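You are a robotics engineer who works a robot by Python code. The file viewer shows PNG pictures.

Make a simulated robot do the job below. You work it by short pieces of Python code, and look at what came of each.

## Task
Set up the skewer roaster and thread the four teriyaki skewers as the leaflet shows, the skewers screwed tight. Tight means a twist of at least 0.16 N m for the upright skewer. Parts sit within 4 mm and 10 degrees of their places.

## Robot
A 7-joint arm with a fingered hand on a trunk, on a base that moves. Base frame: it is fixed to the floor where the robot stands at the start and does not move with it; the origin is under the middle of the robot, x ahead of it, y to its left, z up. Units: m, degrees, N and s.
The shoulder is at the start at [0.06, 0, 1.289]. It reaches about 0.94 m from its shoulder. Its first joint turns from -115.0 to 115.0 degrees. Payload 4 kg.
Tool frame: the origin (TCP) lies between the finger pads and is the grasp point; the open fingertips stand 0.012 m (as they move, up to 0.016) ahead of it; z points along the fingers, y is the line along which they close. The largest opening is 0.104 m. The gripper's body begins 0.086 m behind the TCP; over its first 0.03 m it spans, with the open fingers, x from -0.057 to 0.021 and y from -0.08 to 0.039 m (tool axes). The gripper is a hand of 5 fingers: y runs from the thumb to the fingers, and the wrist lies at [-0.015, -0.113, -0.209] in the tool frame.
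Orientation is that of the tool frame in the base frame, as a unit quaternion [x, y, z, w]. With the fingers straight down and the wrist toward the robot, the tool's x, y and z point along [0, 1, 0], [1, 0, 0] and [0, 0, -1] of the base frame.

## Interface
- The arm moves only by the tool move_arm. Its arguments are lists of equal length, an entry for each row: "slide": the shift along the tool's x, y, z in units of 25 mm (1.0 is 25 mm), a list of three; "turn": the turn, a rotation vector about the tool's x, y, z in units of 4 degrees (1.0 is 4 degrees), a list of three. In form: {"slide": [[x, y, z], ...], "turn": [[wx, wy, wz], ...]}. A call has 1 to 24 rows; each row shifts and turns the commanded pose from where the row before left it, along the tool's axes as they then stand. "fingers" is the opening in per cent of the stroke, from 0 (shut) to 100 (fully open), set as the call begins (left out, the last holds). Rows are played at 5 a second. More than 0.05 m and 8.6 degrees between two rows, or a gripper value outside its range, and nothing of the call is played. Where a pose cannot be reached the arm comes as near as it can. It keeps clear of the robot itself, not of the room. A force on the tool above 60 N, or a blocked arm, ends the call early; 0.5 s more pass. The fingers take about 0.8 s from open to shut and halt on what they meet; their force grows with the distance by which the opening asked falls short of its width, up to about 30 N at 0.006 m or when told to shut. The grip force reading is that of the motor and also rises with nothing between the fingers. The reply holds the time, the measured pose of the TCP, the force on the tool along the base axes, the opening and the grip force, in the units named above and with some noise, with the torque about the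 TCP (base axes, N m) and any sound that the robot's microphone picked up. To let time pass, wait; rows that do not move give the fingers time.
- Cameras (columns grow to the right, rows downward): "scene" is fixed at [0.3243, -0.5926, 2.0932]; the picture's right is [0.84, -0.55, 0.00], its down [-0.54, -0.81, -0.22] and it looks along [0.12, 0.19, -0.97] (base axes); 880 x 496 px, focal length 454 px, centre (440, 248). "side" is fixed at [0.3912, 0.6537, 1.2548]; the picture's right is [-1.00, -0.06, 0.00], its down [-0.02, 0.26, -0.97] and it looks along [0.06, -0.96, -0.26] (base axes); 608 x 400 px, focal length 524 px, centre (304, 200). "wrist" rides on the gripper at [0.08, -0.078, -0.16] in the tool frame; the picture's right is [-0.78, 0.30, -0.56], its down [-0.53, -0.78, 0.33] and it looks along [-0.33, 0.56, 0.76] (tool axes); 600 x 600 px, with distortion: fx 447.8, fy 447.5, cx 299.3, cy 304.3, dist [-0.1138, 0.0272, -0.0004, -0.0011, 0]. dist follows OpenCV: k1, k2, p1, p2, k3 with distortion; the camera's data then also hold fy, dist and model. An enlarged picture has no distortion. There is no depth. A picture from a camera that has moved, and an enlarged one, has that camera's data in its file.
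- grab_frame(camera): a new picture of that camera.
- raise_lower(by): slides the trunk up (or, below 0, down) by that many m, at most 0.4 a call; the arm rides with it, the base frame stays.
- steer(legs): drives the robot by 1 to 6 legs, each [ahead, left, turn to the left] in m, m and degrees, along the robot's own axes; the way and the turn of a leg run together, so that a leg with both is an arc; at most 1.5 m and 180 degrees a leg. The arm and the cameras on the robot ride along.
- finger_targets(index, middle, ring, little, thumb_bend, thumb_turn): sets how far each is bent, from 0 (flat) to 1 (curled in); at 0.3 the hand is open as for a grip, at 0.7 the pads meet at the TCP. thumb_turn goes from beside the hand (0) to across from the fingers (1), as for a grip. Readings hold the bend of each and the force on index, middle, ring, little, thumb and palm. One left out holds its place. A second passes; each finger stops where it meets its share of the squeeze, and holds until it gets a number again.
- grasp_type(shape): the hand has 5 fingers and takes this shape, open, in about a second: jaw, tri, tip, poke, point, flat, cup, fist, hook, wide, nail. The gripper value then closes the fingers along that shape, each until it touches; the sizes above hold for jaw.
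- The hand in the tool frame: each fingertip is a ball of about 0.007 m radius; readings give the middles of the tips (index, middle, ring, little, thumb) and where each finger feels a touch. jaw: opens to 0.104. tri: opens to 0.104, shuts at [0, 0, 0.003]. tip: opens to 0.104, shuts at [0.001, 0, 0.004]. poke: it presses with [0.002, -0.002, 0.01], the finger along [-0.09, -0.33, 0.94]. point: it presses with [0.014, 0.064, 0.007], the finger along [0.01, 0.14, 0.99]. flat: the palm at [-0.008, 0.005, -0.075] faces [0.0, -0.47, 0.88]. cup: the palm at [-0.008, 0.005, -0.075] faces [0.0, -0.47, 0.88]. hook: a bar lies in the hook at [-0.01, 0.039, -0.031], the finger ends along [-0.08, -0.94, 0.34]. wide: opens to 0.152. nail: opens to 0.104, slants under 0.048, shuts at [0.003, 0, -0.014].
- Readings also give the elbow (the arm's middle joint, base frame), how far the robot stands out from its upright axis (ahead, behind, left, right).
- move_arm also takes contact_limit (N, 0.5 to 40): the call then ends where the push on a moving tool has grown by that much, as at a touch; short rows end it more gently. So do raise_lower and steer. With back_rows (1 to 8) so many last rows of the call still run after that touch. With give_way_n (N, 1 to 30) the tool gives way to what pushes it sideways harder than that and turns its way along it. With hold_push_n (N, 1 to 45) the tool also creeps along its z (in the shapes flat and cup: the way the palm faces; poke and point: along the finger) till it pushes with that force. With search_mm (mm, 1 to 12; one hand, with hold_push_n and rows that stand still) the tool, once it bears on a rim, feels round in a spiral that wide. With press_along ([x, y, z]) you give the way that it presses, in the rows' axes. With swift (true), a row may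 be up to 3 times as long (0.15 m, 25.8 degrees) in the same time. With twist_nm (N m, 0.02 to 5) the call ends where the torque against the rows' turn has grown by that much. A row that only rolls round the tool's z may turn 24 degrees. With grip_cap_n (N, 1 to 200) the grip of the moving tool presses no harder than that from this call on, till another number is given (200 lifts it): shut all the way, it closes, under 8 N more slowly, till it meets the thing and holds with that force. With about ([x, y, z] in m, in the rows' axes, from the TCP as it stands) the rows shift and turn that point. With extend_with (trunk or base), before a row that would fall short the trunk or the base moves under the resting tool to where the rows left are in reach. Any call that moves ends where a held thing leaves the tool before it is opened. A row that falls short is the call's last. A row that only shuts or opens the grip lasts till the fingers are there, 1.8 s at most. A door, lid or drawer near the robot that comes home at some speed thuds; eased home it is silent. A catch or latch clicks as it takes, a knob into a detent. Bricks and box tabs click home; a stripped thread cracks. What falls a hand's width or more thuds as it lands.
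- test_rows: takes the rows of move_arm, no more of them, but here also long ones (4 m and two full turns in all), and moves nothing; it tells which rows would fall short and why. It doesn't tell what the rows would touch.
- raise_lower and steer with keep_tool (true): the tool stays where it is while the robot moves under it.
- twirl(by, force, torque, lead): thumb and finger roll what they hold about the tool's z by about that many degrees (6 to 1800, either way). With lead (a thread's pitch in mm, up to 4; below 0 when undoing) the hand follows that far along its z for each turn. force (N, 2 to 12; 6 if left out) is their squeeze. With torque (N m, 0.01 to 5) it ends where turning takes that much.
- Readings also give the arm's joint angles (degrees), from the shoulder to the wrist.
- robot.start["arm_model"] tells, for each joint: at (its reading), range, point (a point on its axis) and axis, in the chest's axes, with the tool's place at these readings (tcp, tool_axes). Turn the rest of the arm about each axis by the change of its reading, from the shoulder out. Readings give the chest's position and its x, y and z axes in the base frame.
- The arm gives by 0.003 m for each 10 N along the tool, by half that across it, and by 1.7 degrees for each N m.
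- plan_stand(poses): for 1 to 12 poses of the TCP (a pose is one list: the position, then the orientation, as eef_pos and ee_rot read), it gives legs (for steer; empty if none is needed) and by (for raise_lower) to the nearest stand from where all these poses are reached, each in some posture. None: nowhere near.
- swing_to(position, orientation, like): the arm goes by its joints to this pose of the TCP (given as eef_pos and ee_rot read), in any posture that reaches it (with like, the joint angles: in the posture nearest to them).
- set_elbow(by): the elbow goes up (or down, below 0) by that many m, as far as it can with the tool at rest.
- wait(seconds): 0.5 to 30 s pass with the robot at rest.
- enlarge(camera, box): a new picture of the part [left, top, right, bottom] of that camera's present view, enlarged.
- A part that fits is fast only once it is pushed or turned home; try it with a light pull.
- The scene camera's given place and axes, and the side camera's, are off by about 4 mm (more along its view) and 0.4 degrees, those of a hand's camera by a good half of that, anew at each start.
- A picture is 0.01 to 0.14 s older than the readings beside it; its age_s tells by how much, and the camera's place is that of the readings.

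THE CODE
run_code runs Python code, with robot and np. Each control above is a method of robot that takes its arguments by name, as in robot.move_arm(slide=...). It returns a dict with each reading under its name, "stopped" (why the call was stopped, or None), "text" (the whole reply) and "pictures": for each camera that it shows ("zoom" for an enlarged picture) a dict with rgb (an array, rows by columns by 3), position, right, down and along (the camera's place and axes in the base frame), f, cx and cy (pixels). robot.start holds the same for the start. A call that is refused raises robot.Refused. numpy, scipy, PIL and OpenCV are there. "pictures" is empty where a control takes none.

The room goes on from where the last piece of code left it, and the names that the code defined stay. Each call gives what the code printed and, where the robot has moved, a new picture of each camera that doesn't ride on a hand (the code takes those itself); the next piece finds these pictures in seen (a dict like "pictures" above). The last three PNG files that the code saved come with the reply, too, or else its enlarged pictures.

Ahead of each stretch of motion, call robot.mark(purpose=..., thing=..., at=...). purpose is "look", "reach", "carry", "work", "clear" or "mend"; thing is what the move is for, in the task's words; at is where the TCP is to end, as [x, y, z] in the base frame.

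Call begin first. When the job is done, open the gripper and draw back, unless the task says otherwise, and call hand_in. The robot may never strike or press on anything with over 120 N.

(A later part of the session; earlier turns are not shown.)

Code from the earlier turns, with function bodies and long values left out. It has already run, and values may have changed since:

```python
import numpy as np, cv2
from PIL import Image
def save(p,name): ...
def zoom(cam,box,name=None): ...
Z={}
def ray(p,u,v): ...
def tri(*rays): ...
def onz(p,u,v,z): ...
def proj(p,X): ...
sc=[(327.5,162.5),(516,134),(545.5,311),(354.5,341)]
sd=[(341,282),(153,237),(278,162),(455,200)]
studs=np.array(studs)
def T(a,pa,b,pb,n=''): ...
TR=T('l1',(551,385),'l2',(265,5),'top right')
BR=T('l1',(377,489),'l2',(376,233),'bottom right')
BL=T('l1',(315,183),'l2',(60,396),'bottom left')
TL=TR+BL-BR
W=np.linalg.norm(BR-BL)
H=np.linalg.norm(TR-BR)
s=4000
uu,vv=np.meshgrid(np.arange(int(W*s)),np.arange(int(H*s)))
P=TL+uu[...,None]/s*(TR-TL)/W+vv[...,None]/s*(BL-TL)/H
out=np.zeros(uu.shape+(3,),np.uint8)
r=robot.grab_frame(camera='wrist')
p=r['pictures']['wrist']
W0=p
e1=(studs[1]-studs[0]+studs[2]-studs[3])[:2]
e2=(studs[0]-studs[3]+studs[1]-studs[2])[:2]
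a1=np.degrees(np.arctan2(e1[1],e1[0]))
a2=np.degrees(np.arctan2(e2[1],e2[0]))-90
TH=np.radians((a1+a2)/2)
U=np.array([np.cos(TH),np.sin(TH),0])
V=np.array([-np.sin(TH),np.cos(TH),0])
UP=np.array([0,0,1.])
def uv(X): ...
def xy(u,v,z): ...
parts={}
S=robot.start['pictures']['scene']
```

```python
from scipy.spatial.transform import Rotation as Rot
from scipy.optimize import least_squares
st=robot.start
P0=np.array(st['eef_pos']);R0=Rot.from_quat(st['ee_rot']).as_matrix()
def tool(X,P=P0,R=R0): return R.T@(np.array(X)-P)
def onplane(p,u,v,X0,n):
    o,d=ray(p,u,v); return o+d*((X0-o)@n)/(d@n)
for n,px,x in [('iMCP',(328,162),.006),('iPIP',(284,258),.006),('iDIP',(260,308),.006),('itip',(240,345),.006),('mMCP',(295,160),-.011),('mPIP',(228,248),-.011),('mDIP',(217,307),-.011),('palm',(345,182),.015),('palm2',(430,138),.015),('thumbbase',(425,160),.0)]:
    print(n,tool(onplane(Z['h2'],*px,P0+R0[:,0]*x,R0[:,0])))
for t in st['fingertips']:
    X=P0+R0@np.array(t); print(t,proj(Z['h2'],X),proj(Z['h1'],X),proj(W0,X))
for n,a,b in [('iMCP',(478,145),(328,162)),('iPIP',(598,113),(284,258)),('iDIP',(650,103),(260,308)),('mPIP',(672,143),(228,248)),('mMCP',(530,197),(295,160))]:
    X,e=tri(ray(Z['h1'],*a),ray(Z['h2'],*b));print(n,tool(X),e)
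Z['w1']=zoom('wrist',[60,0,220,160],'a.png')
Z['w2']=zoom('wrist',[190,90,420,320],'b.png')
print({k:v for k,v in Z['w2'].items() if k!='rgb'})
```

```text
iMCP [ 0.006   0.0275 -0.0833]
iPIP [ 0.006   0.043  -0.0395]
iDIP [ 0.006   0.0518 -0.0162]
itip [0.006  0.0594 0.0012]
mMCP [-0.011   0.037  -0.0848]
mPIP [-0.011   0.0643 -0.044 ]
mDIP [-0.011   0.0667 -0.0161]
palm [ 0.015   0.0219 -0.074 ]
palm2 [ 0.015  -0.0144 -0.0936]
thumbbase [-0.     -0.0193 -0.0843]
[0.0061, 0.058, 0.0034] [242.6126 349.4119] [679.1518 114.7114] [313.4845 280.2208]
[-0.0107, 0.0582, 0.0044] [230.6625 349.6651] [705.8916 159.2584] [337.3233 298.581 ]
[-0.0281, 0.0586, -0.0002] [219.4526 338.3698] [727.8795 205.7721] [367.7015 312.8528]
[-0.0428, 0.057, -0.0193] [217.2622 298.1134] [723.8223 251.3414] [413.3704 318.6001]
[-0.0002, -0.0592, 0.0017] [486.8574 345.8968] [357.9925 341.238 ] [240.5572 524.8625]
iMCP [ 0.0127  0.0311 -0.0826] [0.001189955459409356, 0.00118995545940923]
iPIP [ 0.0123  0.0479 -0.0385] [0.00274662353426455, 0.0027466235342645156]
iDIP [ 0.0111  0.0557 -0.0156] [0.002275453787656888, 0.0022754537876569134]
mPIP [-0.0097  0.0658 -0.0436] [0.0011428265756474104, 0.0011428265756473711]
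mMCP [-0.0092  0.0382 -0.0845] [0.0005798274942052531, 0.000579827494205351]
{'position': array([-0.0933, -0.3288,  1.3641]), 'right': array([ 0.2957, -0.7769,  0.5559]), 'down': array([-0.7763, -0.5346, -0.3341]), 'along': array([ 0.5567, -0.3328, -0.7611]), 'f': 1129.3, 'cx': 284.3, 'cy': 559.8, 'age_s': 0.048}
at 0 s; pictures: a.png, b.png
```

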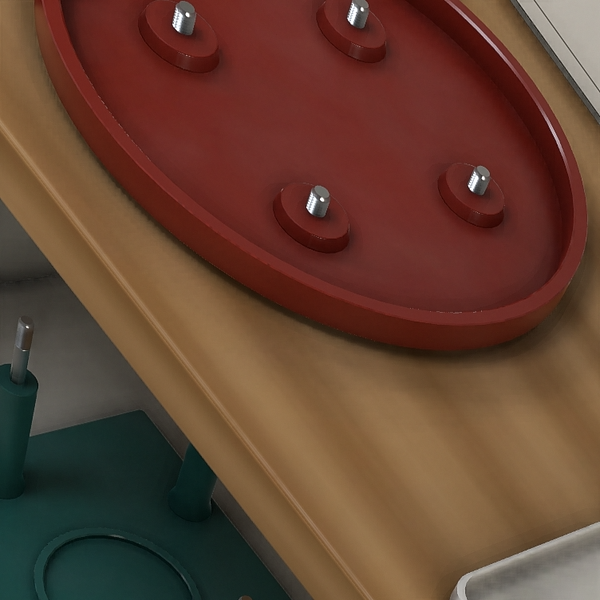

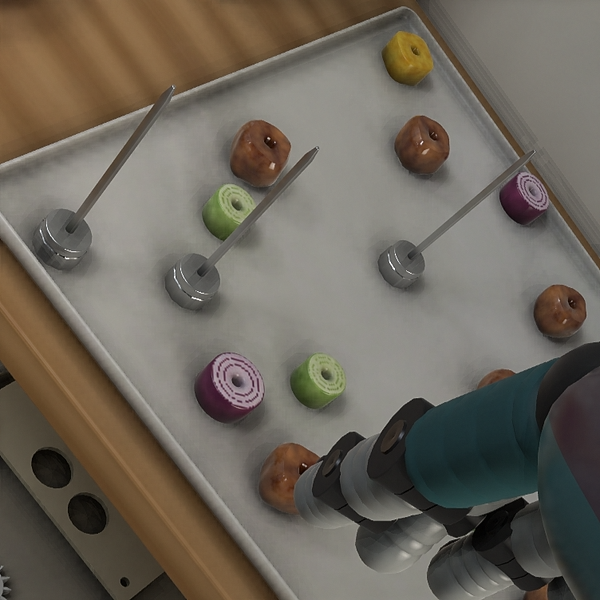

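```python
OBS=[]  # (cam, pic(without rgb), name, u, v, sigma px, view id)
def lite(p): return {k:v for k,v in p.items() if k!='rgb'}
def ob(cam,p,name,u,v,s=1.2,vid=None): OBS.append((cam,lite(p),name,u,v,s,vid))
for i in range(4):
    ob('scene',Z['base_scene'],f'stud{i}',*sc[i]); ob('side',Z['base_side'],f'stud{i}',*sd[i])
for a,pa,b,pb,n in [('t1',(62,132),'s3',(505,151),'s1t'),('t1',(89.5,185),'s1',(335.5,316),'s1f'),('t1',(230,235),'s3',(442,122),'s2t'),('t1',(243.5,278),'s1',(236,250),'s2f'),('t1',(675,301),'s2',(250,20),'s3t'),('t1',(645,338),'s2',(251,312),'s3f'),('t3',(553,92),'s3',(242,19),'s4t'),('t3',(488,79),'s2',(255,161),'s4f'),('t1',(364,200),'s1',(63.5,240),'g1'),('t1',(352.5,463),'s1',(245,172),'g2'),('t1',(203.5,429),'s1',(368,209),'p1'),('t2',(677,379),'s3',(37,213),'p2'),('t3',(378,22),'s2',(307,182),'g4'),('t3',(519,303),'s2',(377,75),'knob'),('t3',(391,217),'s2',(419,158),'h0'),('t3',(435,412),'s2',(496,121.5),'h1'),('t3',(619.5,375),'s2',(337,104),'h2')]:
    ob('scene',Z[a],n,*pa); ob('side',Z[b],n,*pb)
for n,px in [('stud0',(186,7)),('stud3',(320.5,191)),('stud2',(481,171.5))]: ob('wrist',Z['w1'],n,*px,1.5,0)
for n,px in [('s1t',(173,86)),('s2t',(318,147)),('s3t',(534,150)),('s1f',(70,229)),('s2f',(201,272)),('s3f',(411,255)),('p1',(238,379.5)),('g2',(326,373.5)),('p2',(531.5,190)),('g1',(237,204))]: ob('wrist',Z['w2'],n,*px,1.2,0)
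CAL={'scene':np.zeros(6),'side':np.zeros(6),'wrist':np.zeros(6)}
def corr(p,c):
    q=dict(p); M=np.stack([p['right'],p['down'],p['along']],1)
    u_,s_,vt=np.linalg.svd(M); M=u_@vt
    q['position']=p['position']+M@c[:3]; M2=M@Rot.from_rotvec(c[3:]).as_matrix()
    q['right'],q['down'],q['along']=M2.T; return q
PTS={}; KNOWN={}; EXTRA=[]
def BA(verbose=True):
    names=sorted({o[2] for o in OBS}); vids=sorted({o[6] for o in OBS if o[6] is not None})
    for n in names:
        if n not in PTS:
            PTS[n]=KNOWN[n][0].copy() if n in KNOWN else tri(*[ray(o[1],o[3],o[4]) for o in OBS if o[2]==n])[0]
    x0=np.concatenate([CAL['scene'],CAL['side'],CAL['wrist']]+[PTS[n] for n in names]+[np.zeros(6*len(vids))])
    sg=np.array([.004,.004,.006,.007,.007,.007]); sv=np.array([.0003]*3+[.001]*3)
    def un(x):
        return {'scene':x[:6],'side':x[6:12],'wrist':x[12:18]},{n:x[18+3*i:21+3*i] for i,n in enumerate(names)},{v:x[18+3*len(names)+6*i:][:6] for i,v in enumerate(vids)}
    def f(x):
        C,Q,D=un(x); r=[]; cache={}
        for cam,p,n,u,v,s,vid in OBS:
            key=(cam,tuple(p['position']),tuple(p['along']),vid)
            if key not in cache: cache[key]=corr(p,C[cam]+(D[vid] if vid is not None else 0))
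            q=dict(p); q.update({k:cache[key][k] for k in('position','right','down','along')})
            r+=list((proj(q,Q[n])-(u,v))/s)
        r+=list(C['scene']/sg)+list(C['side']/sg)+list(C['wrist']/(sg*.6))
        for v in vids: r+=list(D[v]/sv)
        for n in names:
            if n in KNOWN: r+=list((Q[n]-KNOWN[n][0])/KNOWN[n][1])
        for k in '1234': r+=list((Q[f's{k}t']-Q[f's{k}f'])[:2]/.0003)
        r+=[(Q[f's{k}t'][2]-Q['s1t'][2])/.0003 for k in '234']+[(Q[f'stud{k}'][2]-Q['stud0'][2])/.0002 for k in '123']
        r+=[(Q[k][2]-Q['g1'][2])/.0004 for k in ('g2','g4')]
        r+=[(np.linalg.norm(Q[f'stud{k}']-Q[f'stud{(k+1)%4}'])-.09)/.0002 for k in range(4)]
        for e in EXTRA: r+=list(e(Q))
        return np.array(r)
    s=least_squares(f,x0,x_scale=1e-3,loss='soft_l1',f_scale=2.0); C,Q,D=un(s.x)
    for k in C: CAL[k]=C[k].copy()
    for n in names: PTS[n]=Q[n].copy()
    cov=np.linalg.inv(s.jac.T@s.jac); sd_=np.sqrt(np.diag(cov))
    if verbose:
        for k in C: print(k,C[k][:3]*1000,np.degrees(C[k][3:]))
        res=s.fun[:2*len(OBS)].reshape(-1,2)
        print('rms',np.sqrt((res**2).mean()),[(o[0],o[2],o[6],np.round(r_,1)) for o,r_ in zip(OBS,res) if np.abs(r_).max()>2.2])
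        for i,n in enumerate(names):
            if verbose is True or n in verbose: print(n,Q[n],np.round(sd_[18+3*i:21+3*i]*1000,1))
BA()
AM=st['arm_model']; AX=np.array(AM['axis']);AX/=np.linalg.norm(AX,axis=1)[:,None];PT=np.array(AM['point']);Q0=np.array(AM['at']);RNG=np.array(AM['range'])
TA=np.array(AM['tool_axes']).T
def rodr(a,t):
    K=np.array([[0,-a[2],a[1]],[a[2],0,-a[0]],[-a[1],a[0],0]]);return np.eye(3)+np.sin(t)*K+(1-np.cos(t))*K@K
def fk(q):
    R=np.eye(3);t=np.zeros(3);pts=[]
    for i in range(7):
        pts.append(R@PT[i]+t)
        Ri=rodr(AX[i],np.radians(q[i]-Q0[i])); t=t+R@(PT[i]-Ri@PT[i]); R=R@Ri
    return R@np.array(AM['tcp'])+t,R@TA,np.array(pts)
print(fk(Q0)); print(fk(np.zeros(7)))
```

```text
scene [ 1.3263 -0.9438  0.3875] [-0.1619 -0.0116 -0.0731]
side [0.0902 2.4038 4.7887] [ 0.0404  0.0879 -0.1988]
wrist [ 0.0241 -0.1131 -2.9372] [ 0.1045 -0.1462  0.1473]
rms 0.3101474658933056 []
g1 [ 0.4444 -0.4162  0.9033] [2.7 2.8 3. ]
g2 [ 0.3761 -0.5107  0.9032] [2.8 2.8 3. ]
g4 [ 0.5091 -0.7393  0.9034] [3.2 3.2 3. ]
h0 [ 0.4619 -0.8176  0.8967] [3.3 3.3 3.2]
h1 [ 0.4274 -0.9008  0.8963] [3.5 3.5 3.3]
h2 [ 0.5105 -0.9355  0.8962] [3.6 3.7 3.3]
knob [ 0.4861 -0.8763  0.9245] [3.5 3.5 3.2]
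p1 [ 0.3293 -0.4626  0.9036] [2.7 2.7 3. ]
p2 [ 0.6705 -0.6124  0.9029] [3.3 3.2 3.1]
s1f [ 0.3457 -0.3431  0.9017] [2.5 2.6 2.9]
s1t [ 0.3457 -0.343   1.0182] [2.5 2.6 2.8]
s2f [ 0.3803 -0.416   0.9013] [2.6 2.7 2.9]
s2t [ 0.3802 -0.4159  1.0183] [2.6 2.6 2.8]
s3f [ 0.5141 -0.5355  0.9017] [2.9 2.9 3. ]
s3t [ 0.514  -0.5355  1.0182] [2.9 2.8 2.8]
s4f [ 0.5382 -0.791   0.9003] [3.3 3.3 3.1]
s4t [ 0.5381 -0.7911  1.0182] [3.3 3.2 2.8]
stud0 [ 0.5055 -0.0755  0.9011] [2.6 2.9 2.9]
stud1 [ 0.5878 -0.1119  0.901 ] [2.6 3.  2.9]
stud2 [ 0.5511 -0.1941  0.901 ] [2.6 2.9 2.9]
stud3 [ 0.4688 -0.1577  0.9011] [2.6 2.8 2.9]
(array([-0.0133, -0.4069, -0.0826]), array([[-0.0003,  1.    ,  0.    ],
       [ 1.    ,  0.0003, -0.0012],
       [-0.0012,  0.    , -1.    ]]), array([[ 0.0603,  0.0011, -0.0999],
       [ 0.0604,  0.0011,  0.0001],
       [ 0.0671, -0.0573,  0.087 ],
       [ 0.0827, -0.1938,  0.2899],
       [ 0.0157, -0.2667,  0.2377],
       [-0.1268, -0.4217,  0.1266],
       [-0.0847, -0.4217,  0.0707]]))
(array([0.0961, 0.0169, 0.9354]), array([[ 0.0002, -0.7983,  0.6022],
       [ 1.    ,  0.0006,  0.0005],
       [-0.0008,  0.6022,  0.7983]]), array([[ 0.0603,  0.0011, -0.0999],
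       [ 0.0604,  0.0012,  0.0001],
       [ 0.0604,  0.0013,  0.105 ],
       [ 0.0606,  0.0015,  0.3501],
       [ 0.0606,  0.0016,  0.462 ],
       [ 0.0607,  0.0018,  0.7   ],
       [ 0.0608,  0.0019,  0.77  ]]))
at 0 s; pictures: none, as the robot has not moved
```

```python
def RR(psi,a=0.,b=0.):
    Rv=Rot.from_euler('z',psi,degrees=True).as_matrix()@np.stack([V,U,-UP],1)
    return Rv@Rot.from_euler('y',a,degrees=True).as_matrix()@Rot.from_euler('x',b,degrees=True).as_matrix()
def ik(P,R,chest,hd,q0=None,w=0.0005):
    Rc=Rot.from_euler('z',hd,degrees=True).as_matrix()
    Pc=Rc.T@(P-chest);Rl=Rc.T@R
    qn=np.array([0,50,0,85,0,20,-90.]) if q0 is None else q0
    def f(q):
        p,r,_=fk(q); return np.concatenate([(p-Pc)*10,Rot.from_matrix(Rl.T@r).as_rotvec()*3,(q-qn)*w*np.array([.3,.1,1,.1,.5,.3,.1])])
    s=least_squares(f,np.clip(qn,RNG[:,0]+1,RNG[:,1]-1),bounds=(RNG[:,0],RNG[:,1]))
    return s.x,np.linalg.norm(s.fun[:6])
hd=np.degrees(TH)
for su,sv,dz in [(0.07,-0.25,0),(0.07,-0.25,.08)]:
    ch=xy(su,sv,1.2886+dz);print(ch)
    for n,P,psi,a in [('s1',parts['s1']+[0,0,.08],0,0),('s2',parts['s2']+[0,0,.08],0,0),('s4',parts['s4']+[0,0,.08],0,0),('p1',parts['p1'],0,0),('m3',parts['m3'],30,0),('m3',parts['m3'],-30,0),('p2',parts['p2'],0,0),('lid',parts['lid'],0,0),('y1',parts['y1'],0,0),('st1',studs[1],45,30),('st1',studs[1],-30,30),('st3',studs[3],45,30),('st3',studs[3],-30,30),('st0',studs[0]+[0,0,.15],0,0),('st1',studs[1]+[0,0,.1],45,0)]:
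        q,e=ik(P,RR(psi,a),ch,hd);print(n,psi,a,np.round(q),round(e,3))
print(robot.plan_stand(poses=[list(P)+list(Rot.from_matrix(RR(0)).as_quat()) for P in (parts['lid'],parts['p2'],parts['s4'],studs[1],parts['p1'])])['text'])
```

```text
[-0.0376 -0.2569  1.2886]
s1 0 0 [-17.  44.  -1. 140.  15. -40.   2.] 0.0
s2 0 0 [ -2.  44.   1. 131.   3. -32.  -1.] 0.0
s4 0 0 [ 29.  74.   8.  50.  22.  25. -46.] 0.0
p1 0 0 [ 14.  61.   2. 128.  -9. -46.  -5.] 0.0
m3 30 0 [  25.   59.   -8.  119.  115.   42. -172.] 0.001
m3 -30 0 [ 10.  59.  -3. 129.  13. -44.   7.] 0.0
p2 0 0 [  6.  82.   2.  47.   6.  14. -12.] 0.0
lid 0 0 [ 35.  90.   7.  26.  25.  36. -53.] 0.0
y1 0 0 [-11.  79.  -6.  54.  -5.  10.  16.] 0.0
st1 45 30 [ -3.  82.  36.  76.  46.  13. -74.] 0.0
st1 -30 30 [-45.  71.   6.  89.  64. -38.  15.] 0.0
st3 45 30 [ 19.  85.  46. 102.  -5.  -2. -43.] 0.0
st3 -30 30 [-49.  67.   2. 113.  48. -47.  42.] 0.0
st0 0 0 [-45.  44.  15. 100. 102. -41. -62.] 0.0
st1 45 0 [-32.  54.   8.  91.   2.  -1. -13.] 0.0
[-0.0376 -0.2569  1.3686]
s1 0 0 [-16.  62.   0. 133.  13. -52.   5.] 0.0
s2 0 0 [ -1.  60.   1. 125.   2. -42.  -1.] 0.0
s4 0 0 [ 29.  85.   9.  43.  24.  22. -50.] 0.0
p1 0 0 [ 14.  76.   1. 119.  -9. -51.  -6.] 0.0
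m3 30 0 [ 35.  73.   2. 111. -59. -37.  -7.] 0.0
m3 -30 0 [ 10.  75.  -2. 119.  13. -50.   8.] 0.0
p2 0 0 [  6.  95.   3.  35.   6.  14. -12.] 0.0
lid 0 0 [ 34. 108.   6.   2.  24.  41. -51.] 0.04
y1 0 0 [-11.  92.  -7.  43.  -6.   9.  19.] 0.0
st1 45 30 [ -5.  93.  34.  66.  51.  14. -84.] 0.0
st1 -30 30 [-44.  83.   7.  79.  59. -40.  18.] 0.0
st3 45 30 [ 20.  98.  46.  92.  -4.  -2. -54.] 0.0
st3 -30 30 [-47.  81.   4. 103.  44. -51.  44.] 0.0
st0 0 0 [-46.  55.  13.  98.  91. -39. -49.] 0.0
st1 45 0 [-32.  65.   8.  87.  -1.  -8. -10.] 0.0
legs: [[0.0, -0.3, 0.0], [0.0, 0.0, -15.0]]
by: -0.1
at 0 s; pictures: scene, side
```

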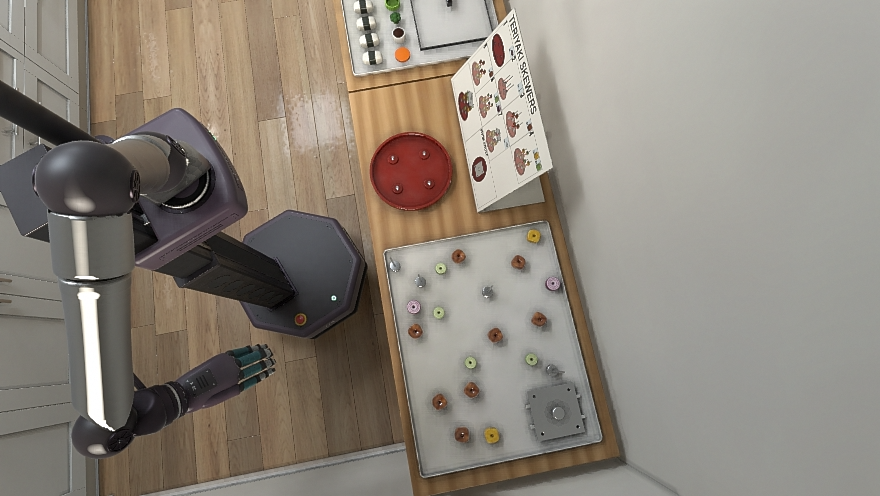

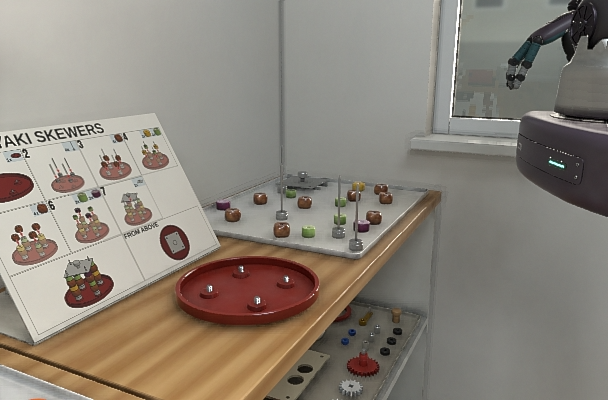

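```python
from scipy.spatial.transform import Slerp
CUR={'r':robot.start}
def upd(r):
    if 'eef_pos' in r: CUR['r']=r
    return r
def pose():
    r=CUR['r']; return np.array(r['eef_pos'],float),Rot.from_quat(r['ee_rot']).as_matrix()
def show(r=None,full=False):
    r=r or CUR['r']
    P=np.array(r['eef_pos']);R=Rot.from_quat(r['ee_rot']).as_matrix()
    psi=np.degrees(np.arctan2(R[:,1]@V,R[:,1]@U)); e=np.degrees(Rot.from_matrix(RR(psi).T@R).as_rotvec())
    print('t',r['time_s'],'P',P,'psi %.1f'%psi,'tilt',np.round(e[:2],1),'F',r['ft_force'],'M',r['moment'],'w',r['width'],'g',r['gripper_force'],'ff',r.get('finger forces'),'q',r['joint angles'],'STOP' if r['stopped'] else '',r['stopped'] or '')
    if full: print(r['text'])
    else:
        for l in r['text'].split('\n'):
            if any(k in l.lower() for k in ('sound','heard','short','click','thud','crack','mean','touch')): print('   >',l)
def rows_from(poses,P=None,R=None):
    if P is None: P,R=pose()
    sl=[];tu=[]
    for Pn,Rn in poses:
        sl.append([float(x) for x in R.T@(Pn-P)/.025]); tu.append([float(x) for x in np.degrees(Rot.from_matrix(R.T@Rn).as_rotvec())/4]); P,R=Pn,Rn
    return sl,tu
def path(way,vmax=.045,wmax=7.5,blend=.03,v0=.012,v1=.006,acc=.014,start=None):
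    """way: list of (P,R[,vlimit]); rounded corners, eased speed; steps in m per row"""
    P,R=start or pose()
    Ps=[P]+[np.array(w[0],float) for w in way];Rs=[R]+[w[1] for w in way];vl=[w[2] if len(w)>2 else vmax for w in way]
    L=[max(np.linalg.norm(Ps[i+1]-Ps[i]),np.degrees(Rot.from_matrix(Rs[i].T@Rs[i+1]).magnitude())/wmax*vmax,1e-5) for i in range(len(way))]
    S=np.concatenate([[0],np.cumsum(L)]); sler=Slerp(S,Rot.from_matrix(Rs))
    lin=lambda s:np.array([np.interp(s,S,np.array(Ps)[:,k]) for k in range(3)])
    bl=blend if hasattr(blend,'__len__') else [blend]*(len(way)-1)
    def at(s):
        for i in range(1,len(S)-1):
            b=min(bl[i-1],L[i-1]*.5 if i>1 else L[i-1]*.95,L[i]*.5 if i<len(S)-2 else L[i]*.95)
            if b>0 and abs(s-S[i])<b:
                t=(s-S[i]+b)/(2*b); return (1-t)**2*lin(S[i]-b)+2*t*(1-t)*Ps[i]+t*t*lin(S[i]+b)
        return lin(s)
    ss=np.linspace(0,S[-1],600); ds=ss[1]
    v=np.array([vl[min(np.searchsorted(S,s,'right')-1,len(vl)-1)] for s in ss],float); v[0]=min(v[0],v0); v[-1]=min(v[-1],v1)
    for i in range(1,600): v[i]=min(v[i],np.sqrt(v[i-1]**2+2*acc*ds))
    for i in range(598,-1,-1): v[i]=min(v[i],np.sqrt(v[i+1]**2+2*acc*ds))
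    t=np.concatenate([[0],np.cumsum(ds/(.5*(v[1:]+v[:-1])))]); n=max(1,int(np.ceil(t[-1])))
    sk=np.minimum(np.interp(np.arange(1,n+1)*t[-1]/n,t,ss),S[-1])
    return [(at(s),sler(s).as_matrix()) for s in sk]
def play(poses,start=None,quiet=False,**kw):
    sl,tu=rows_from(poses,*(start or (None,None)))
    for i in range(0,len(sl),24):
        r=upd(robot.move_arm(slide=sl[i:i+24],turn=tu[i:i+24],**kw))
        if r['stopped']: break
    if not quiet: show(r)
    return r
def quat(R): return [float(x) for x in Rot.from_matrix(R).as_quat()]
def L3(P): return [round(float(x),4) for x in P]
Pt=PTS['s2t']+[0,0,.12]
q1,e=ik(Pt,RR(0),np.array(st['chest position']),0,q0=np.array([50,50,0,85,0,0,0.]));print(q1,e)
for t in np.linspace(0,1,9):
    p,r_,pts=fk(Q0+(q1-Q0)*t);print(uv(p+st['chest position']),np.round(r_[:,2],2),uv(pts[5]+st['chest position']))
q2,e=ik(Pt,RR(0),xy(.07,-.27,1.2886),hd);print(q2,e)
```

```text
[ 70.225   32.0428  11.5407 101.6341  44.4851  22.7751 -75.9378] 0.0002208487286949894
[ 0.1524 -0.3781  1.206 ] [ 0. -0. -1.] [ 0.0547 -0.4377  1.4152]
[ 0.1937 -0.3776  1.1844] [-0.04  0.03 -1.  ] [ 0.1042 -0.4347  1.3979]
[ 0.2377 -0.3723  1.166 ] [-0.08  0.04 -1.  ] [ 0.1541 -0.4251  1.383 ]
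[ 0.2838 -0.3619  1.1511] [-0.1   0.05 -0.99] [ 0.2032 -0.4089  1.3706]
[ 0.3312 -0.346   1.14  ] [-0.11  0.05 -0.99] [ 0.2505 -0.3862  1.3607]
[ 0.379  -0.3246  1.1329] [-0.11  0.04 -0.99] [ 0.295  -0.3575  1.3536]
[ 0.4265 -0.2973  1.13  ] [-0.09  0.03 -1.  ] [ 0.3357 -0.3233  1.349 ]
[ 0.4727 -0.2643  1.1318] [-0.05  0.02 -1.  ] [ 0.372  -0.2841  1.347 ]
[ 0.5164 -0.2257  1.1383] [-0.  0. -1.] [ 0.4029 -0.2406  1.3475]
[-21.9606  11.9409 -17.1906 132.8164  11.0003  -1.1239  -4.7613] 0.0008100349087001952
at 0 s; pictures: none, as the robot has not moved
```

```python
Pt=PTS['s2t']+[0,0,.10]
robot.mark(purpose='reach',thing='skewer',at=L3(Pt))
r=upd(robot.grasp_type(shape='tip')); print(r['text'])
r=upd(robot.swing_to(position=L3(Pt),orientation=quat(RR(0)),like=[70,35,5,101,44,22,-72])); show(r,True)
def wpic(name=None):
    p=robot.grab_frame(camera='wrist')['pictures']['wrist']
    if name: save(p,name)
    return p
W1=wpic('a.png')
```

```text
time_s: 0.9
eef_pos: [-0.0148, -0.4089, 1.2041]
ee_rot: [0.707, 0.707, 0.001, 0.0]
ft_force: [0.1, -0.5, 0.4]
moment: [-0.01, 0.01, 0.01]
width: 0.1029
gripper_force: 0.1
shape: tip
bend: [0.31, 0.9, 0.92, 0.92, 0.3, 0.97]
finger forces: [0.0, 0.1, 0.0, 0.1, 0.0, 0.0]
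fingertips: [[0.0006, 0.0579, 0.0023], [-0.0086, -0.0026, -0.0432], [-0.0243, -0.0081, -0.0497], [-0.0372, -0.0077, -0.0564], [-0.0002, -0.0592, 0.0017]]
joint angles: [83.6, 34.2, -42.0, 93.5, 51.5, 89.3, -139.4]
elbow: [0.0839, -0.1934, 1.5774]
trunk travel left (down, up): [-0.869, 0.121]
robot x, y, heading: [-0.001, 0.0016, -0.0]
stands out: [0.276, 0.276, 0.276, 0.479]
chest position: [-0.001, -0.0005, 1.2886]
chest axes: [[1.0, 0.0, 0.0003], [0.0, 1.0, 0.0009], [-0.0003, -0.0009, 1.0]]
t 3.3 P [ 0.3806 -0.417   1.117 ] psi 0.3 tilt [ 0.4 -0. ] F [0.6, 0.2, 0.3] M [-0.01, -0.03, 0.01] w 0.1038 g 0.0 ff [0.1, 0.0, 0.1, 0.1, 0.0, 0.0] q [72.0, 34.6, 13.9, 102.0, 44.9, 20.2, -78.1]  
time_s: 3.3
eef_pos: [0.3806, -0.417, 1.117]
ee_rot: [0.837, 0.547, -0.002, -0.003]
ft_force: [0.6, 0.2, 0.3]
moment: [-0.01, -0.03, 0.01]
width: 0.1038
gripper_force: 0.0
shape: tip
bend: [0.3, 0.93, 0.95, 0.96, 0.3, 0.97]
finger forces: [0.1, 0.0, 0.1, 0.1, 0.0, 0.0]
fingertips: [[0.0009, 0.0584, 0.0022], [-0.0094, -0.0029, -0.0464], [-0.0254, -0.0069, -0.055], [-0.0357, -0.008, -0.0619], [-0.0002, -0.0603, 0.0018]]
joint angles: [72.0, 34.6, 13.9, 102.0, 44.9, 20.2, -78.1]
elbow: [0.12, -0.1903, 1.577]
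trunk travel left (down, up): [-0.869, 0.121]
robot x, y, heading: [-0.001, 0.0016, -0.0]
stands out: [0.446, 0.276, 0.276, 0.483]
chest position: [0.0007, -0.0029, 1.2877]
chest axes: [[1.0, 0.0, -0.0007], [0.0, 1.0, 0.0009], [0.0007, -0.0009, 1.0]]
at 3 s; pictures: scene, side, a.png
```

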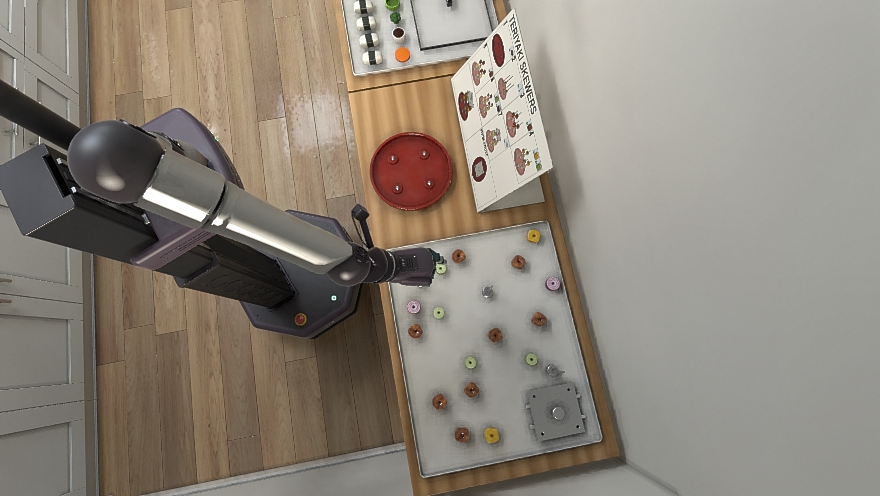

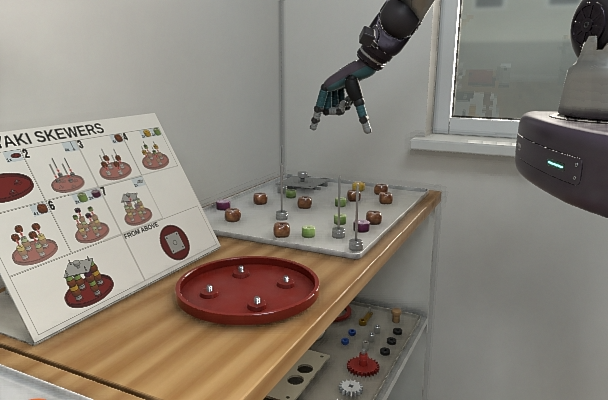

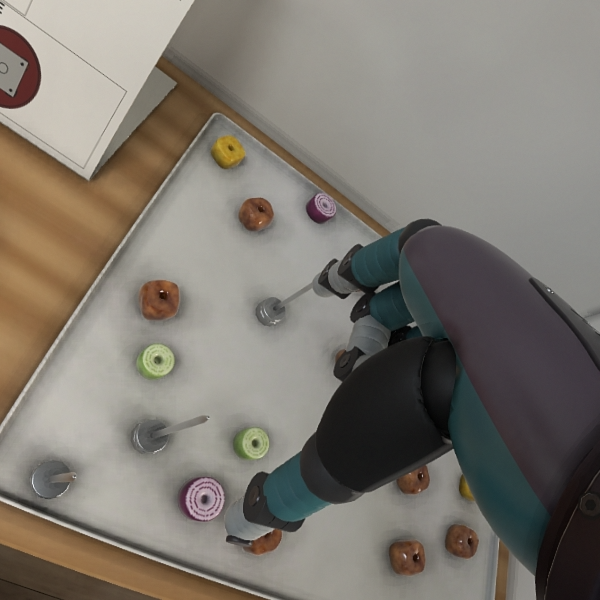

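```python
Z['w3']=zoom('wrist',[20,280,300,560],'a.png')
Z['w4']=zoom('wrist',[200,130,400,330],'b.png')
Z['h3']=zoom('side',[280,20,440,140],'c.png')
Ph3,Rh3=pose()
print({k:v for k,v in Z['w3'].items() if k!='rgb'})
for n in ('s1t','s1f','s2t','s2f','g1','g2','p1'): print(n,proj(corr(Z['w3'],CAL['wrist']),PTS[n]))
for n in ('s3t','s3f','p2'): print(n,proj(corr(Z['w4'],CAL['wrist']),PTS[n]))
for t in CUR['r']['fingertips']: print(proj(corr(Z['h3'],CAL['side']),Ph3+Rh3@np.array(t)))
```

```text
{'position': array([ 0.3416, -0.3121,  1.277 ]), 'right': array([-0.0393, -0.8316,  0.5539]), 'down': array([-0.9282, -0.175 , -0.3285]), 'along': array([ 0.3702, -0.5271, -0.765 ]), 'f': 888.2, 'cx': 598.1, 'cy': 50.5, 'age_s': 0.051}
s1t [123.1117 405.2669]
s1f [ 75.7242 413.8934]
s2t [408.4463 274.5795]
s2f [296.456  314.3841]
g1 [311.0391 159.1415]
g2 [506.4059 327.1511]
p1 [402.8459 445.265 ]
s3t [422.7155 402.6672]
s3f [220.1758 532.7899]
p2 [368.0872 226.6698]
[152.3737 356.7372]
[250.9702 279.8872]
[267.4515 263.9594]
[275.7179 251.5389]
[332.832  366.5407]
at 3 s; pictures: a.png, b.png, c.png
```

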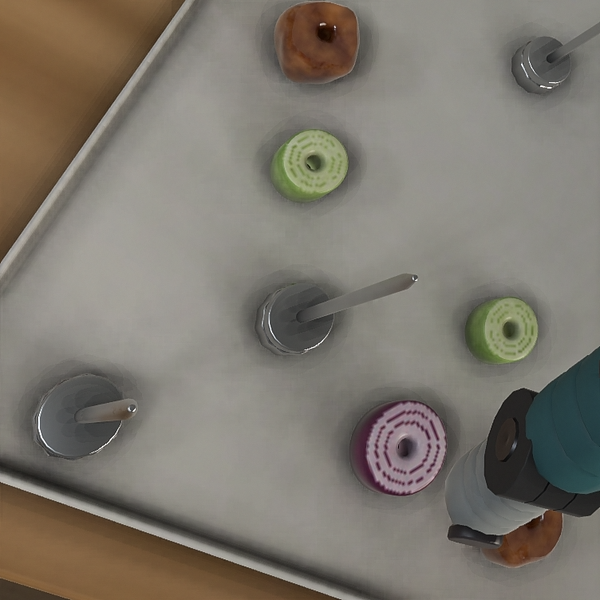

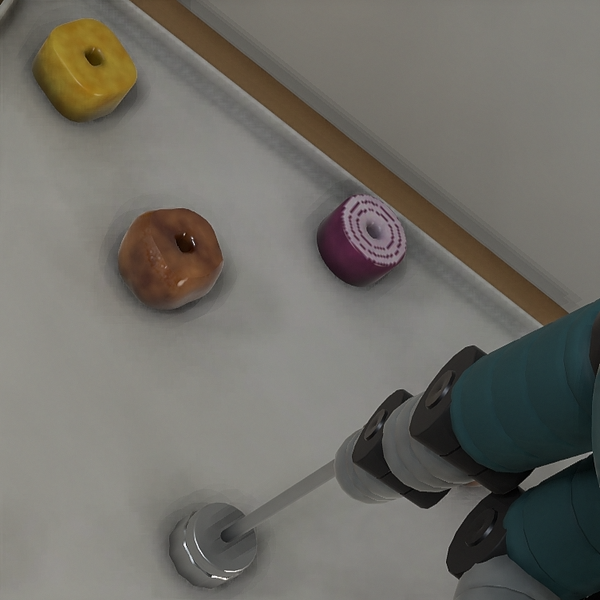

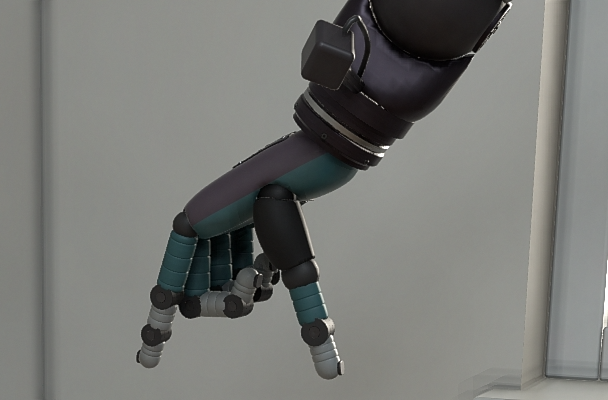

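```python
for n,px in [('s1t',(132,407.5)),('s1f',(81.5,415.5)),('s2t',(415,277.5)),('s2f',(302,316)),('g1',(314.5,161)),('g2',(511,329)),('p1',(407,446.5)),('s3f',(551,58))]: ob('wrist',Z['w3'],n,*px,1.2,1)
for n,px in [('s3f',(226.5,535.5)),('p2',(374.5,229.5))]: ob('wrist',Z['w4'],n,*px,1.5,1)
ft=CUR['r']['fingertips']
KNOWN['fi3']=(Ph3+Rh3@np.array(ft[0]),.0007);KNOWN['ft3']=(Ph3+Rh3@np.array(ft[4]),.0007)
ob('side',Z['h3'],'fi3',149.5,356.5,1.5);ob('side',Z['h3'],'ft3',328,367,1.5)
BA(['s1t','s2t','s3t','s4t','stud0','stud1','s2f'])
tgt=xy(.07,-.27,0); print(tgt)
robot.mark(purpose='reach',thing='skewer',at=L3(PTS['s2t']+[0,0,.10]))
# one arc leg: way and turn run together
h=np.radians(hd); d=tgt[:2]-np.array([-0.001,0.0016])
Mx=np.array([[np.sin(h),-(1-np.cos(h))],[1-np.cos(h),np.sin(h)]])/h
leg=np.linalg.solve(Mx,d); print(leg)
r=upd(robot.steer(legs=[[float(leg[0]),float(leg[1]),float(hd)]],keep_tool=True)); show(r,True)
W2=wpic('a.png')
```

```text
scene [0.0036 0.1048 0.01  ] [-0.1888 -0.0196  0.069 ]
side [-0.0849  2.4099  5.4   ] [ 0.0559  0.2175 -0.1544]
wrist [-1.1884  0.8732 -4.1005] [ 0.0373 -0.1214  0.2212]
rms 0.3235040195285282 []
s1t [ 0.3437 -0.3433  1.0184] [0.9 2.  0.9]
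s2f [ 0.378  -0.4164  0.9015] [0.9 2.  1. ]
s2t [ 0.3779 -0.4163  1.0185] [0.9 1.9 0.9]
s3t [ 0.5115 -0.5362  1.0184] [0.9 1.9 0.9]
s4t [ 0.535  -0.7918  1.0184] [1.2 2.  1. ]
stud0 [ 0.504  -0.0763  0.9012] [1.2 2.4 1.2]
stud1 [ 0.5862 -0.1128  0.9012] [1.2 2.4 1.2]
[-0.0457 -0.2752  0.    ]
[ 0.0138 -0.2821]
t 9.5 P [ 0.3797 -0.4179  1.1179] psi -0.2 tilt [ 0.3 -0.2] F [-1.3, -0.1, 0.1] M [-0.01, 0.0, 0.0] w 0.1038 g 0.0 ff [0.0, 0.0, 0.1, 0.0, 0.0, 0.0] q [41.3, 23.5, 53.1, 133.5, 71.6, -21.7, -74.6]  
time_s: 9.5
eef_pos: [0.3797, -0.4179, 1.1179]
ee_rot: [0.839, 0.543, -0.003, -0.001]
ft_force: [-1.3, -0.1, 0.1]
moment: [-0.01, 0.0, 0.0]
width: 0.1038
gripper_force: 0.0
shape: tip
bend: [0.3, 0.93, 0.95, 0.96, 0.3, 0.97]
finger forces: [0.0, 0.0, 0.1, 0.0, 0.0, 0.0]
fingertips: [[0.0009, 0.0584, 0.0022], [-0.0094, -0.0029, -0.0464], [-0.0254, -0.0069, -0.055], [-0.0357, -0.008, -0.0619], [-0.0002, -0.0603, 0.0018]]
joint angles: [41.3, 23.5, 53.1, 133.5, 71.6, -21.7, -74.6]
elbow: [0.0669, -0.4297, 1.609]
trunk travel left (down, up): [-0.869, 0.121]
robot x, y, heading: [-0.0429, -0.2769, -24.1]
stands out: [0.513, 0.276, 0.276, 0.276]
chest position: [-0.0439, -0.2771, 1.2892]
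chest axes: [[0.9122, -0.4098, -0.0009], [0.4098, 0.9122, -0.0001], [0.0009, -0.0003, 1.0]]
at 9 s; pictures: scene, side, a.png
```

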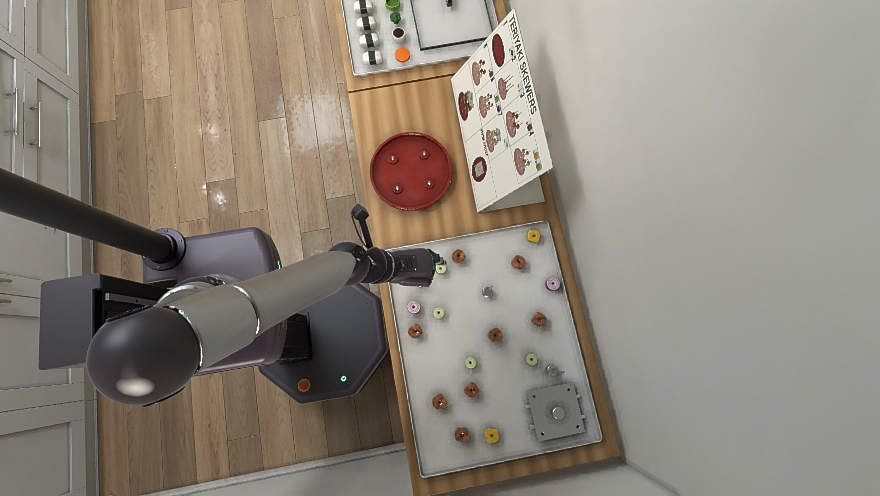

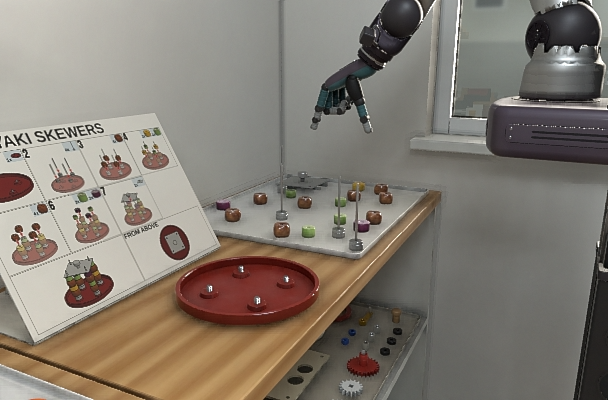

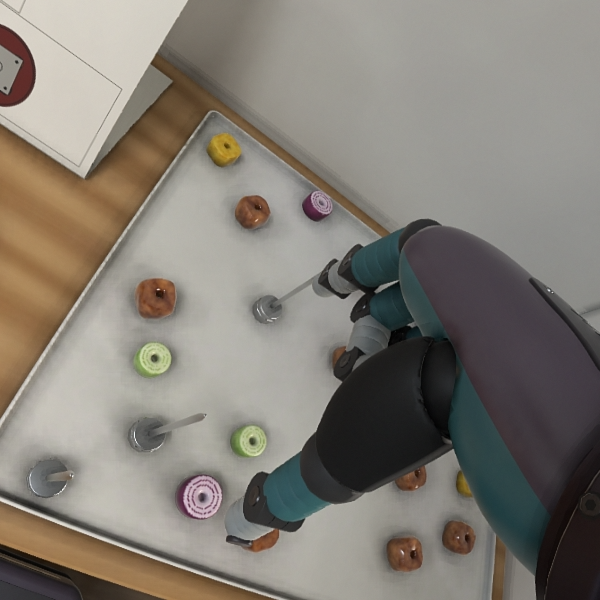

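```python
Pg=PTS['s2t']+[0,0,-.008]
robot.mark(purpose='reach',thing='skewer',at=L3(Pg))
r=play(path([(Pg,RR(0))],vmax=.03),fingers=22); print(r['fingertips'])
def wz(X,half=60,name=None,base=None):
    """wrist zoom centred on world point"""
    p=base or wpic(); c=proj(corr(p,CAL['wrist']),X)
    c=np.clip(c,half,600-half)
    return zoom('wrist',[int(c[0]-half),int(c[1]-half),int(c[0]+half),int(c[1]+half)],name)
SIDE=robot.start['pictures']['side'];SCENE=robot.start['pictures']['scene']
def sz(X,half=33,name=None):
    c=proj(corr(SIDE,CAL['side']),X); hw=half*1.52
    c=np.clip(c,[hw,half],[608-hw,400-half])
    return zoom('side',[int(c[0]-hw),int(c[1]-half),int(c[0]+hw),int(c[1]+half)],name)
def cz(X,half=42,name=None):
    c=proj(corr(SCENE,CAL['scene']),X); hw=half*1.774
    return zoom('scene',[int(c[0]-hw),int(c[1]-half),int(c[0]+hw),int(c[1]+half)],name)
def C(cam,p): return corr(p,CAL[cam])
Z['w5']=wz(PTS['s2t']-[0,0,.04],130,'a.png');Z['h5']=sz(Pg+[0,0,.02],33,'b.png')
P5,R5=pose();ft5=r['fingertips']
for n in ('s2t','s2f','g1','g2','p1'): print(n,proj(C('wrist',Z['w5']),PTS[n]),proj(C('side',Z['h5']),PTS[n]))
for t in (ft5[0],ft5[4]): print(proj(C('wrist',Z['w5']),P5+R5@np.array(t)),proj(C('side',Z['h5']),P5+R5@np.array(t)))
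```

```text
t 11.9 P [ 0.3779 -0.4168  1.0114] psi -0.2 tilt [-0.1 -0.3] F [-0.3, -1.2, 0.5] M [-0.01, -0.01, 0.0] w 0.024 g 0.0 ff [0.0, 0.0, 0.0, 0.0, 0.1, 0.0] q [37.7, 51.8, 47.6, 133.1, 39.7, -42.9, -57.2]  
[[0.0, 0.0186, 0.0035], [-0.0094, -0.0029, -0.0464], [-0.0254, -0.0069, -0.055], [-0.0357, -0.008, -0.0619], [0.0, -0.0188, 0.0033]]
s2t [407.3472 254.9774] [305.4732 236.5595]
s2f [170.8474 340.2338] [298.2231 559.0861]
g1 [180.6323 123.5516] [117.727  549.9347]
g2 [445.6616 362.7471] [308.3858 477.5302]
p1 [322.1278 527.3578] [436.6641 516.882 ]
[406.0348 188.5004] [255.8787 260.4916]
[349.6776 353.1225] [355.0903 271.5269]
at 12 s; pictures: scene, side, a.png, b.png
```

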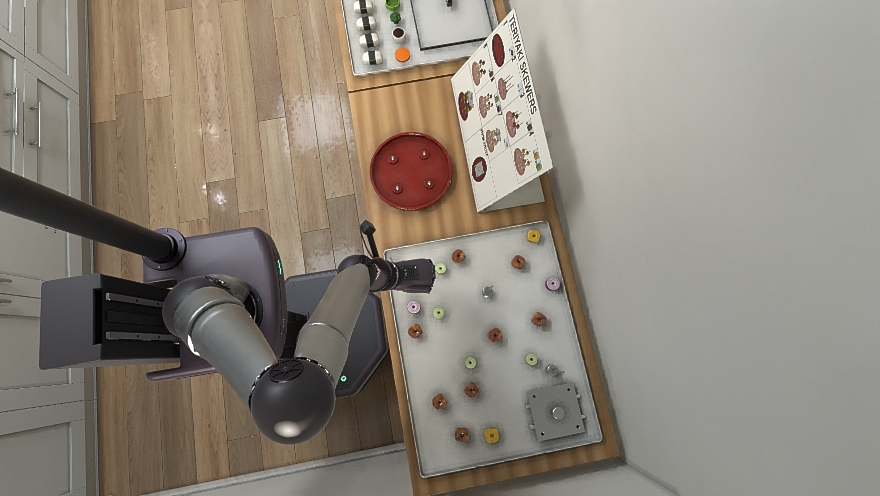

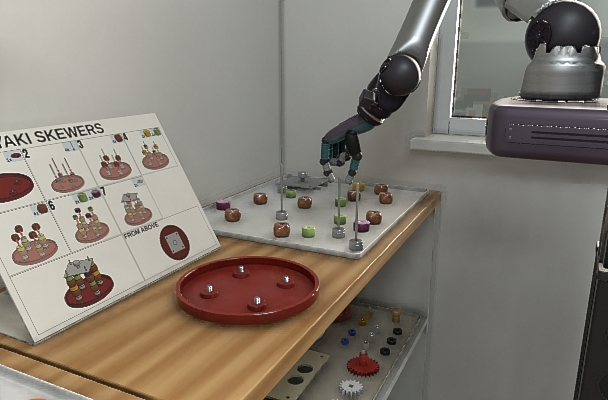

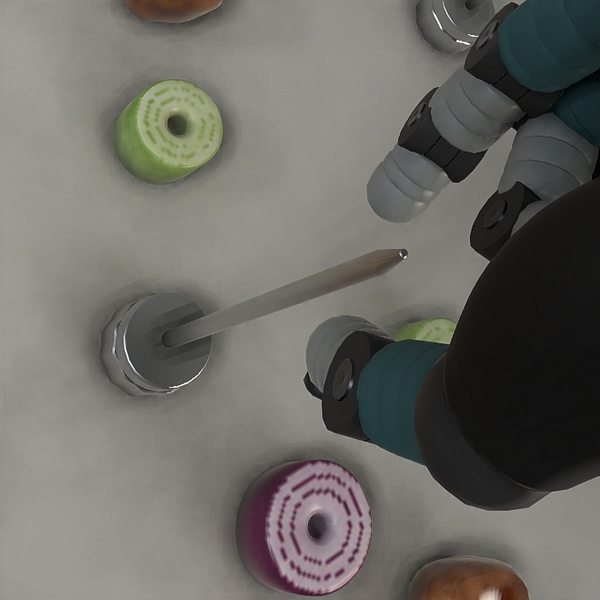

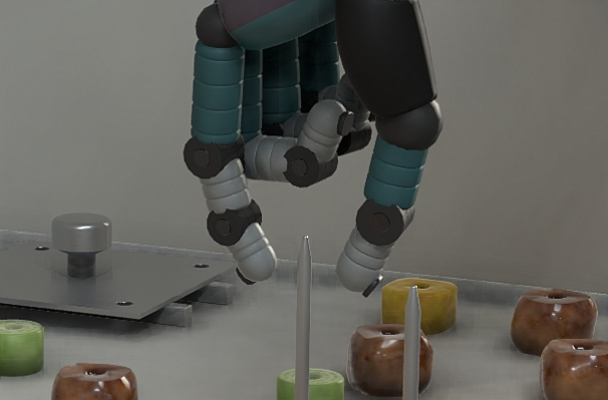

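```python
Z['w6']=wz(P5,45,'a.png')
p=Z['w6'];print(p['f'])
for t in (ft5[0],ft5[4]):
    X=P5+R5@np.array(t);print(proj(C('wrist',p),X),p['f']*.007/((X-p['position'])@p['along']))
print(proj(C('wrist',p),PTS['s2t']))
im=cv2.resize(Z['h5']['rgb'][200:320,220:400],None,fx=5,fy=5,interpolation=cv2.INTER_CUBIC);Image.fromarray(im).save('b.png')
```

```text
2942.3
[351.2816  81.1443] 100.74813984998028
[184.158  569.3196] 112.2419803035648
[355.1733 278.277 ]
at 12 s; pictures: a.png, b.png
```

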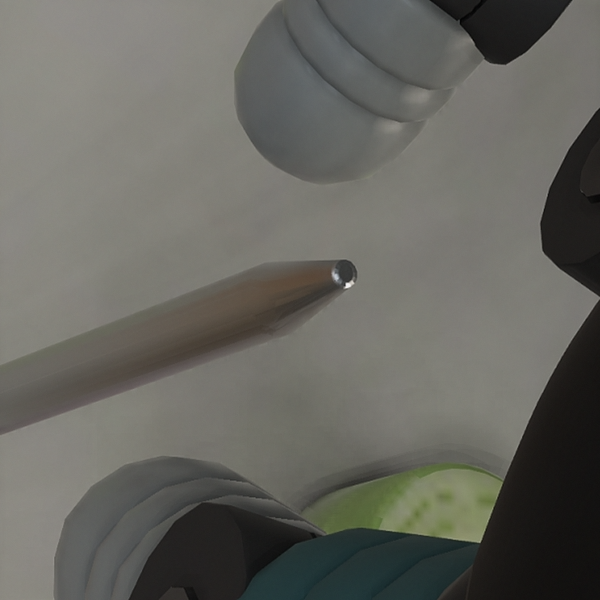

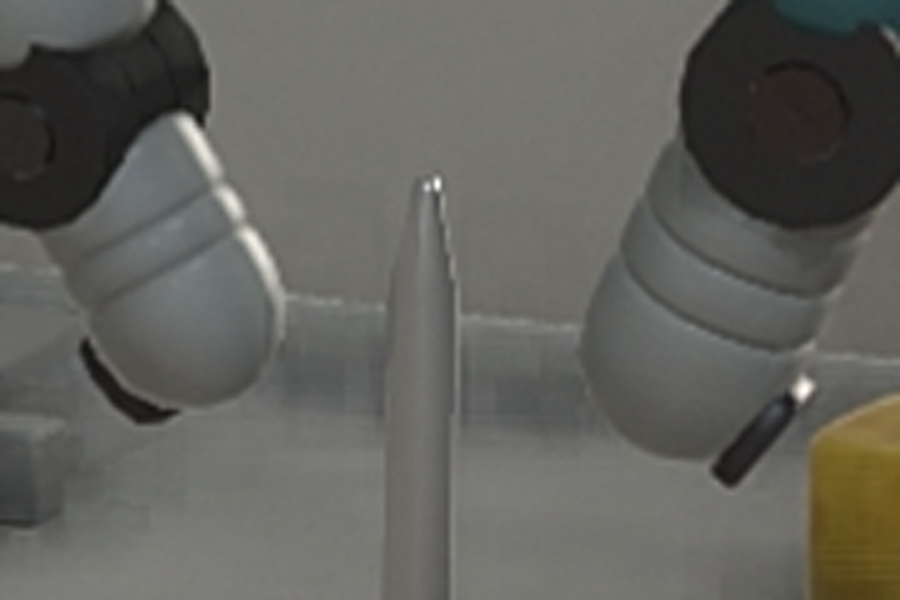

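```python
for n,px in [('s2f',(168,339)),('g1',(177.5,123)),('p1',(318.5,525))]: ob('wrist',Z['w5'],n,*px,1.2,2)
ob('wrist',Z['w6'],'s2t',345,274,1.5,2)
KNOWN['fi5']=(P5+R5@np.array(ft5[0]),.0004);KNOWN['ft5']=(P5+R5@np.array(ft5[4]),.0004)
ob('wrist',Z['w6'],'fi5',328,90,4,2);ob('wrist',Z['w6'],'ft5',166,568,4,2)
ob('side',Z['h5'],'fi5',257.2,262,1);ob('side',Z['h5'],'ft5',356.8,270,1);ob('side',Z['h5'],'s2t',305.7,235,1)
BA(['s1t','s2t','s3t','s4t','stud0','stud1','s2f','fi5','ft5'])
print(tool(PTS['s2t'],P5,R5),tool(PTS['fi5'],P5,R5),tool(PTS['ft5'],P5,R5))
```

```text
scene [ 0.4928  0.3284 -0.4527] [-0.1875 -0.0078  0.0501]
side [-0.049   2.5212  5.9788] [ 0.0673  0.1922 -0.1167]
wrist [-0.0599  0.5396 -4.0597] [ 0.0203 -0.1448  0.2115]
rms 0.3431612818184377 []
fi5 [ 0.3947 -0.4244  1.0076] [0.3 0.3 0.4]
ft5 [ 0.3608 -0.4091  1.0084] [0.3 0.3 0.4]
s1t [ 0.3441 -0.3439  1.0186] [0.4 0.6 0.5]
s2f [ 0.3785 -0.417   0.9014] [0.4 0.5 0.6]
s2t [ 0.3784 -0.417   1.0188] [0.3 0.5 0.5]
s3t [ 0.512  -0.5368  1.0185] [0.5 0.7 0.5]
s4t [ 0.5356 -0.7925  1.0186] [0.9 1.1 0.6]
stud0 [ 0.5044 -0.0767  0.9012] [0.9 0.8 0.8]
stud1 [ 0.5867 -0.1133  0.9012] [0.8 0.9 0.8]
[-0.      0.0005 -0.0074] [0.     0.0184 0.0038] [ 0.     -0.0187  0.003 ]
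at 12 s; pictures: none, as the robot has not moved
```

```python
Pg=PTS['s2t']+[0,0,-.0175]
robot.mark(purpose='reach',thing='skewer',at=L3(Pg))
r=play(path([(Pg,RR(0))],vmax=.006),quiet=True)
def grip(f,cap=None,n=1,quiet=False,**kw):
    if cap is not None: kw['grip_cap_n']=cap
    r=upd(robot.move_arm(slide=[[0,0,0]]*n,turn=[[0,0,0]]*n,fingers=f,**kw))
    if not quiet: show(r)
    return r
r=grip(0,cap=7.5); print(r['text'])
Z['w7']=wz(PTS['s2t']-[0,0,.04],130,'a.png');Z['h7']=sz(Pg-[0,0,.035],50,'b.png')
```

```text
t 14.6 P [ 0.3784 -0.4181  1.0013] psi 0.1 tilt [-0.   0.3] F [-0.4, 0.0, 1.0] M [-0.04, 0.02, 0.0] w 0.0 g 3.3 ff [7.0, 0.1, 0.0, 0.0, 6.9, 0.1] q [38.0, 54.2, 46.7, 132.5, 36.8, -43.4, -56.6]  
   > mean force: [0.24, -0.14, 0.4]
   > touch: [[0.001, -0.0011, 0.0039], -, -, -, [-0.0002, -0.0051, 0.0032]]
time_s: 14.6
eef_pos: [0.3784, -0.4181, 1.0013]
ee_rot: [0.838, 0.546, 0.002, -0.001]
ft_force: [-0.4, 0.0, 1.0]
mean force: [0.24, -0.14, 0.4]
moment: [-0.04, 0.02, 0.0]
width: 0.0
gripper_force: 3.3
shape: tip
bend: [0.68, 0.97, 0.99, 1.0, 0.69, 1.0]
finger forces: [7.0, 0.1, 0.0, 0.0, 6.9, 0.1]
fingertips: [[0.0024, 0.0037, 0.0037], [-0.0093, -0.003, -0.0527], [-0.0251, -0.0066, -0.0609], [-0.0355, -0.0073, -0.067], [-0.0008, -0.0114, 0.0025]]
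touch: [[0.001, -0.0011, 0.0039], -, -, -, [-0.0002, -0.0051, 0.0032]]
joint angles: [38.0, 54.2, 46.7, 132.5, 36.8, -43.4, -56.6]
elbow: [0.1428, -0.554, 1.4955]
joints allow a turn about the tool's z of: [340.0, -240.0]
trunk travel left (down, up): [-0.869, 0.121]
robot x, y, heading: [-0.0429, -0.2768, -24.1]
stands out: [0.487, 0.276, 0.276, 0.276]
chest position: [-0.0422, -0.2767, 1.2882]
chest axes: [[0.9122, -0.4097, -0.0013], [0.4097, 0.9122, -0.0002], [0.0012, -0.0003, 1.0]]
at 15 s; pictures: scene, side, a.png, b.png
```

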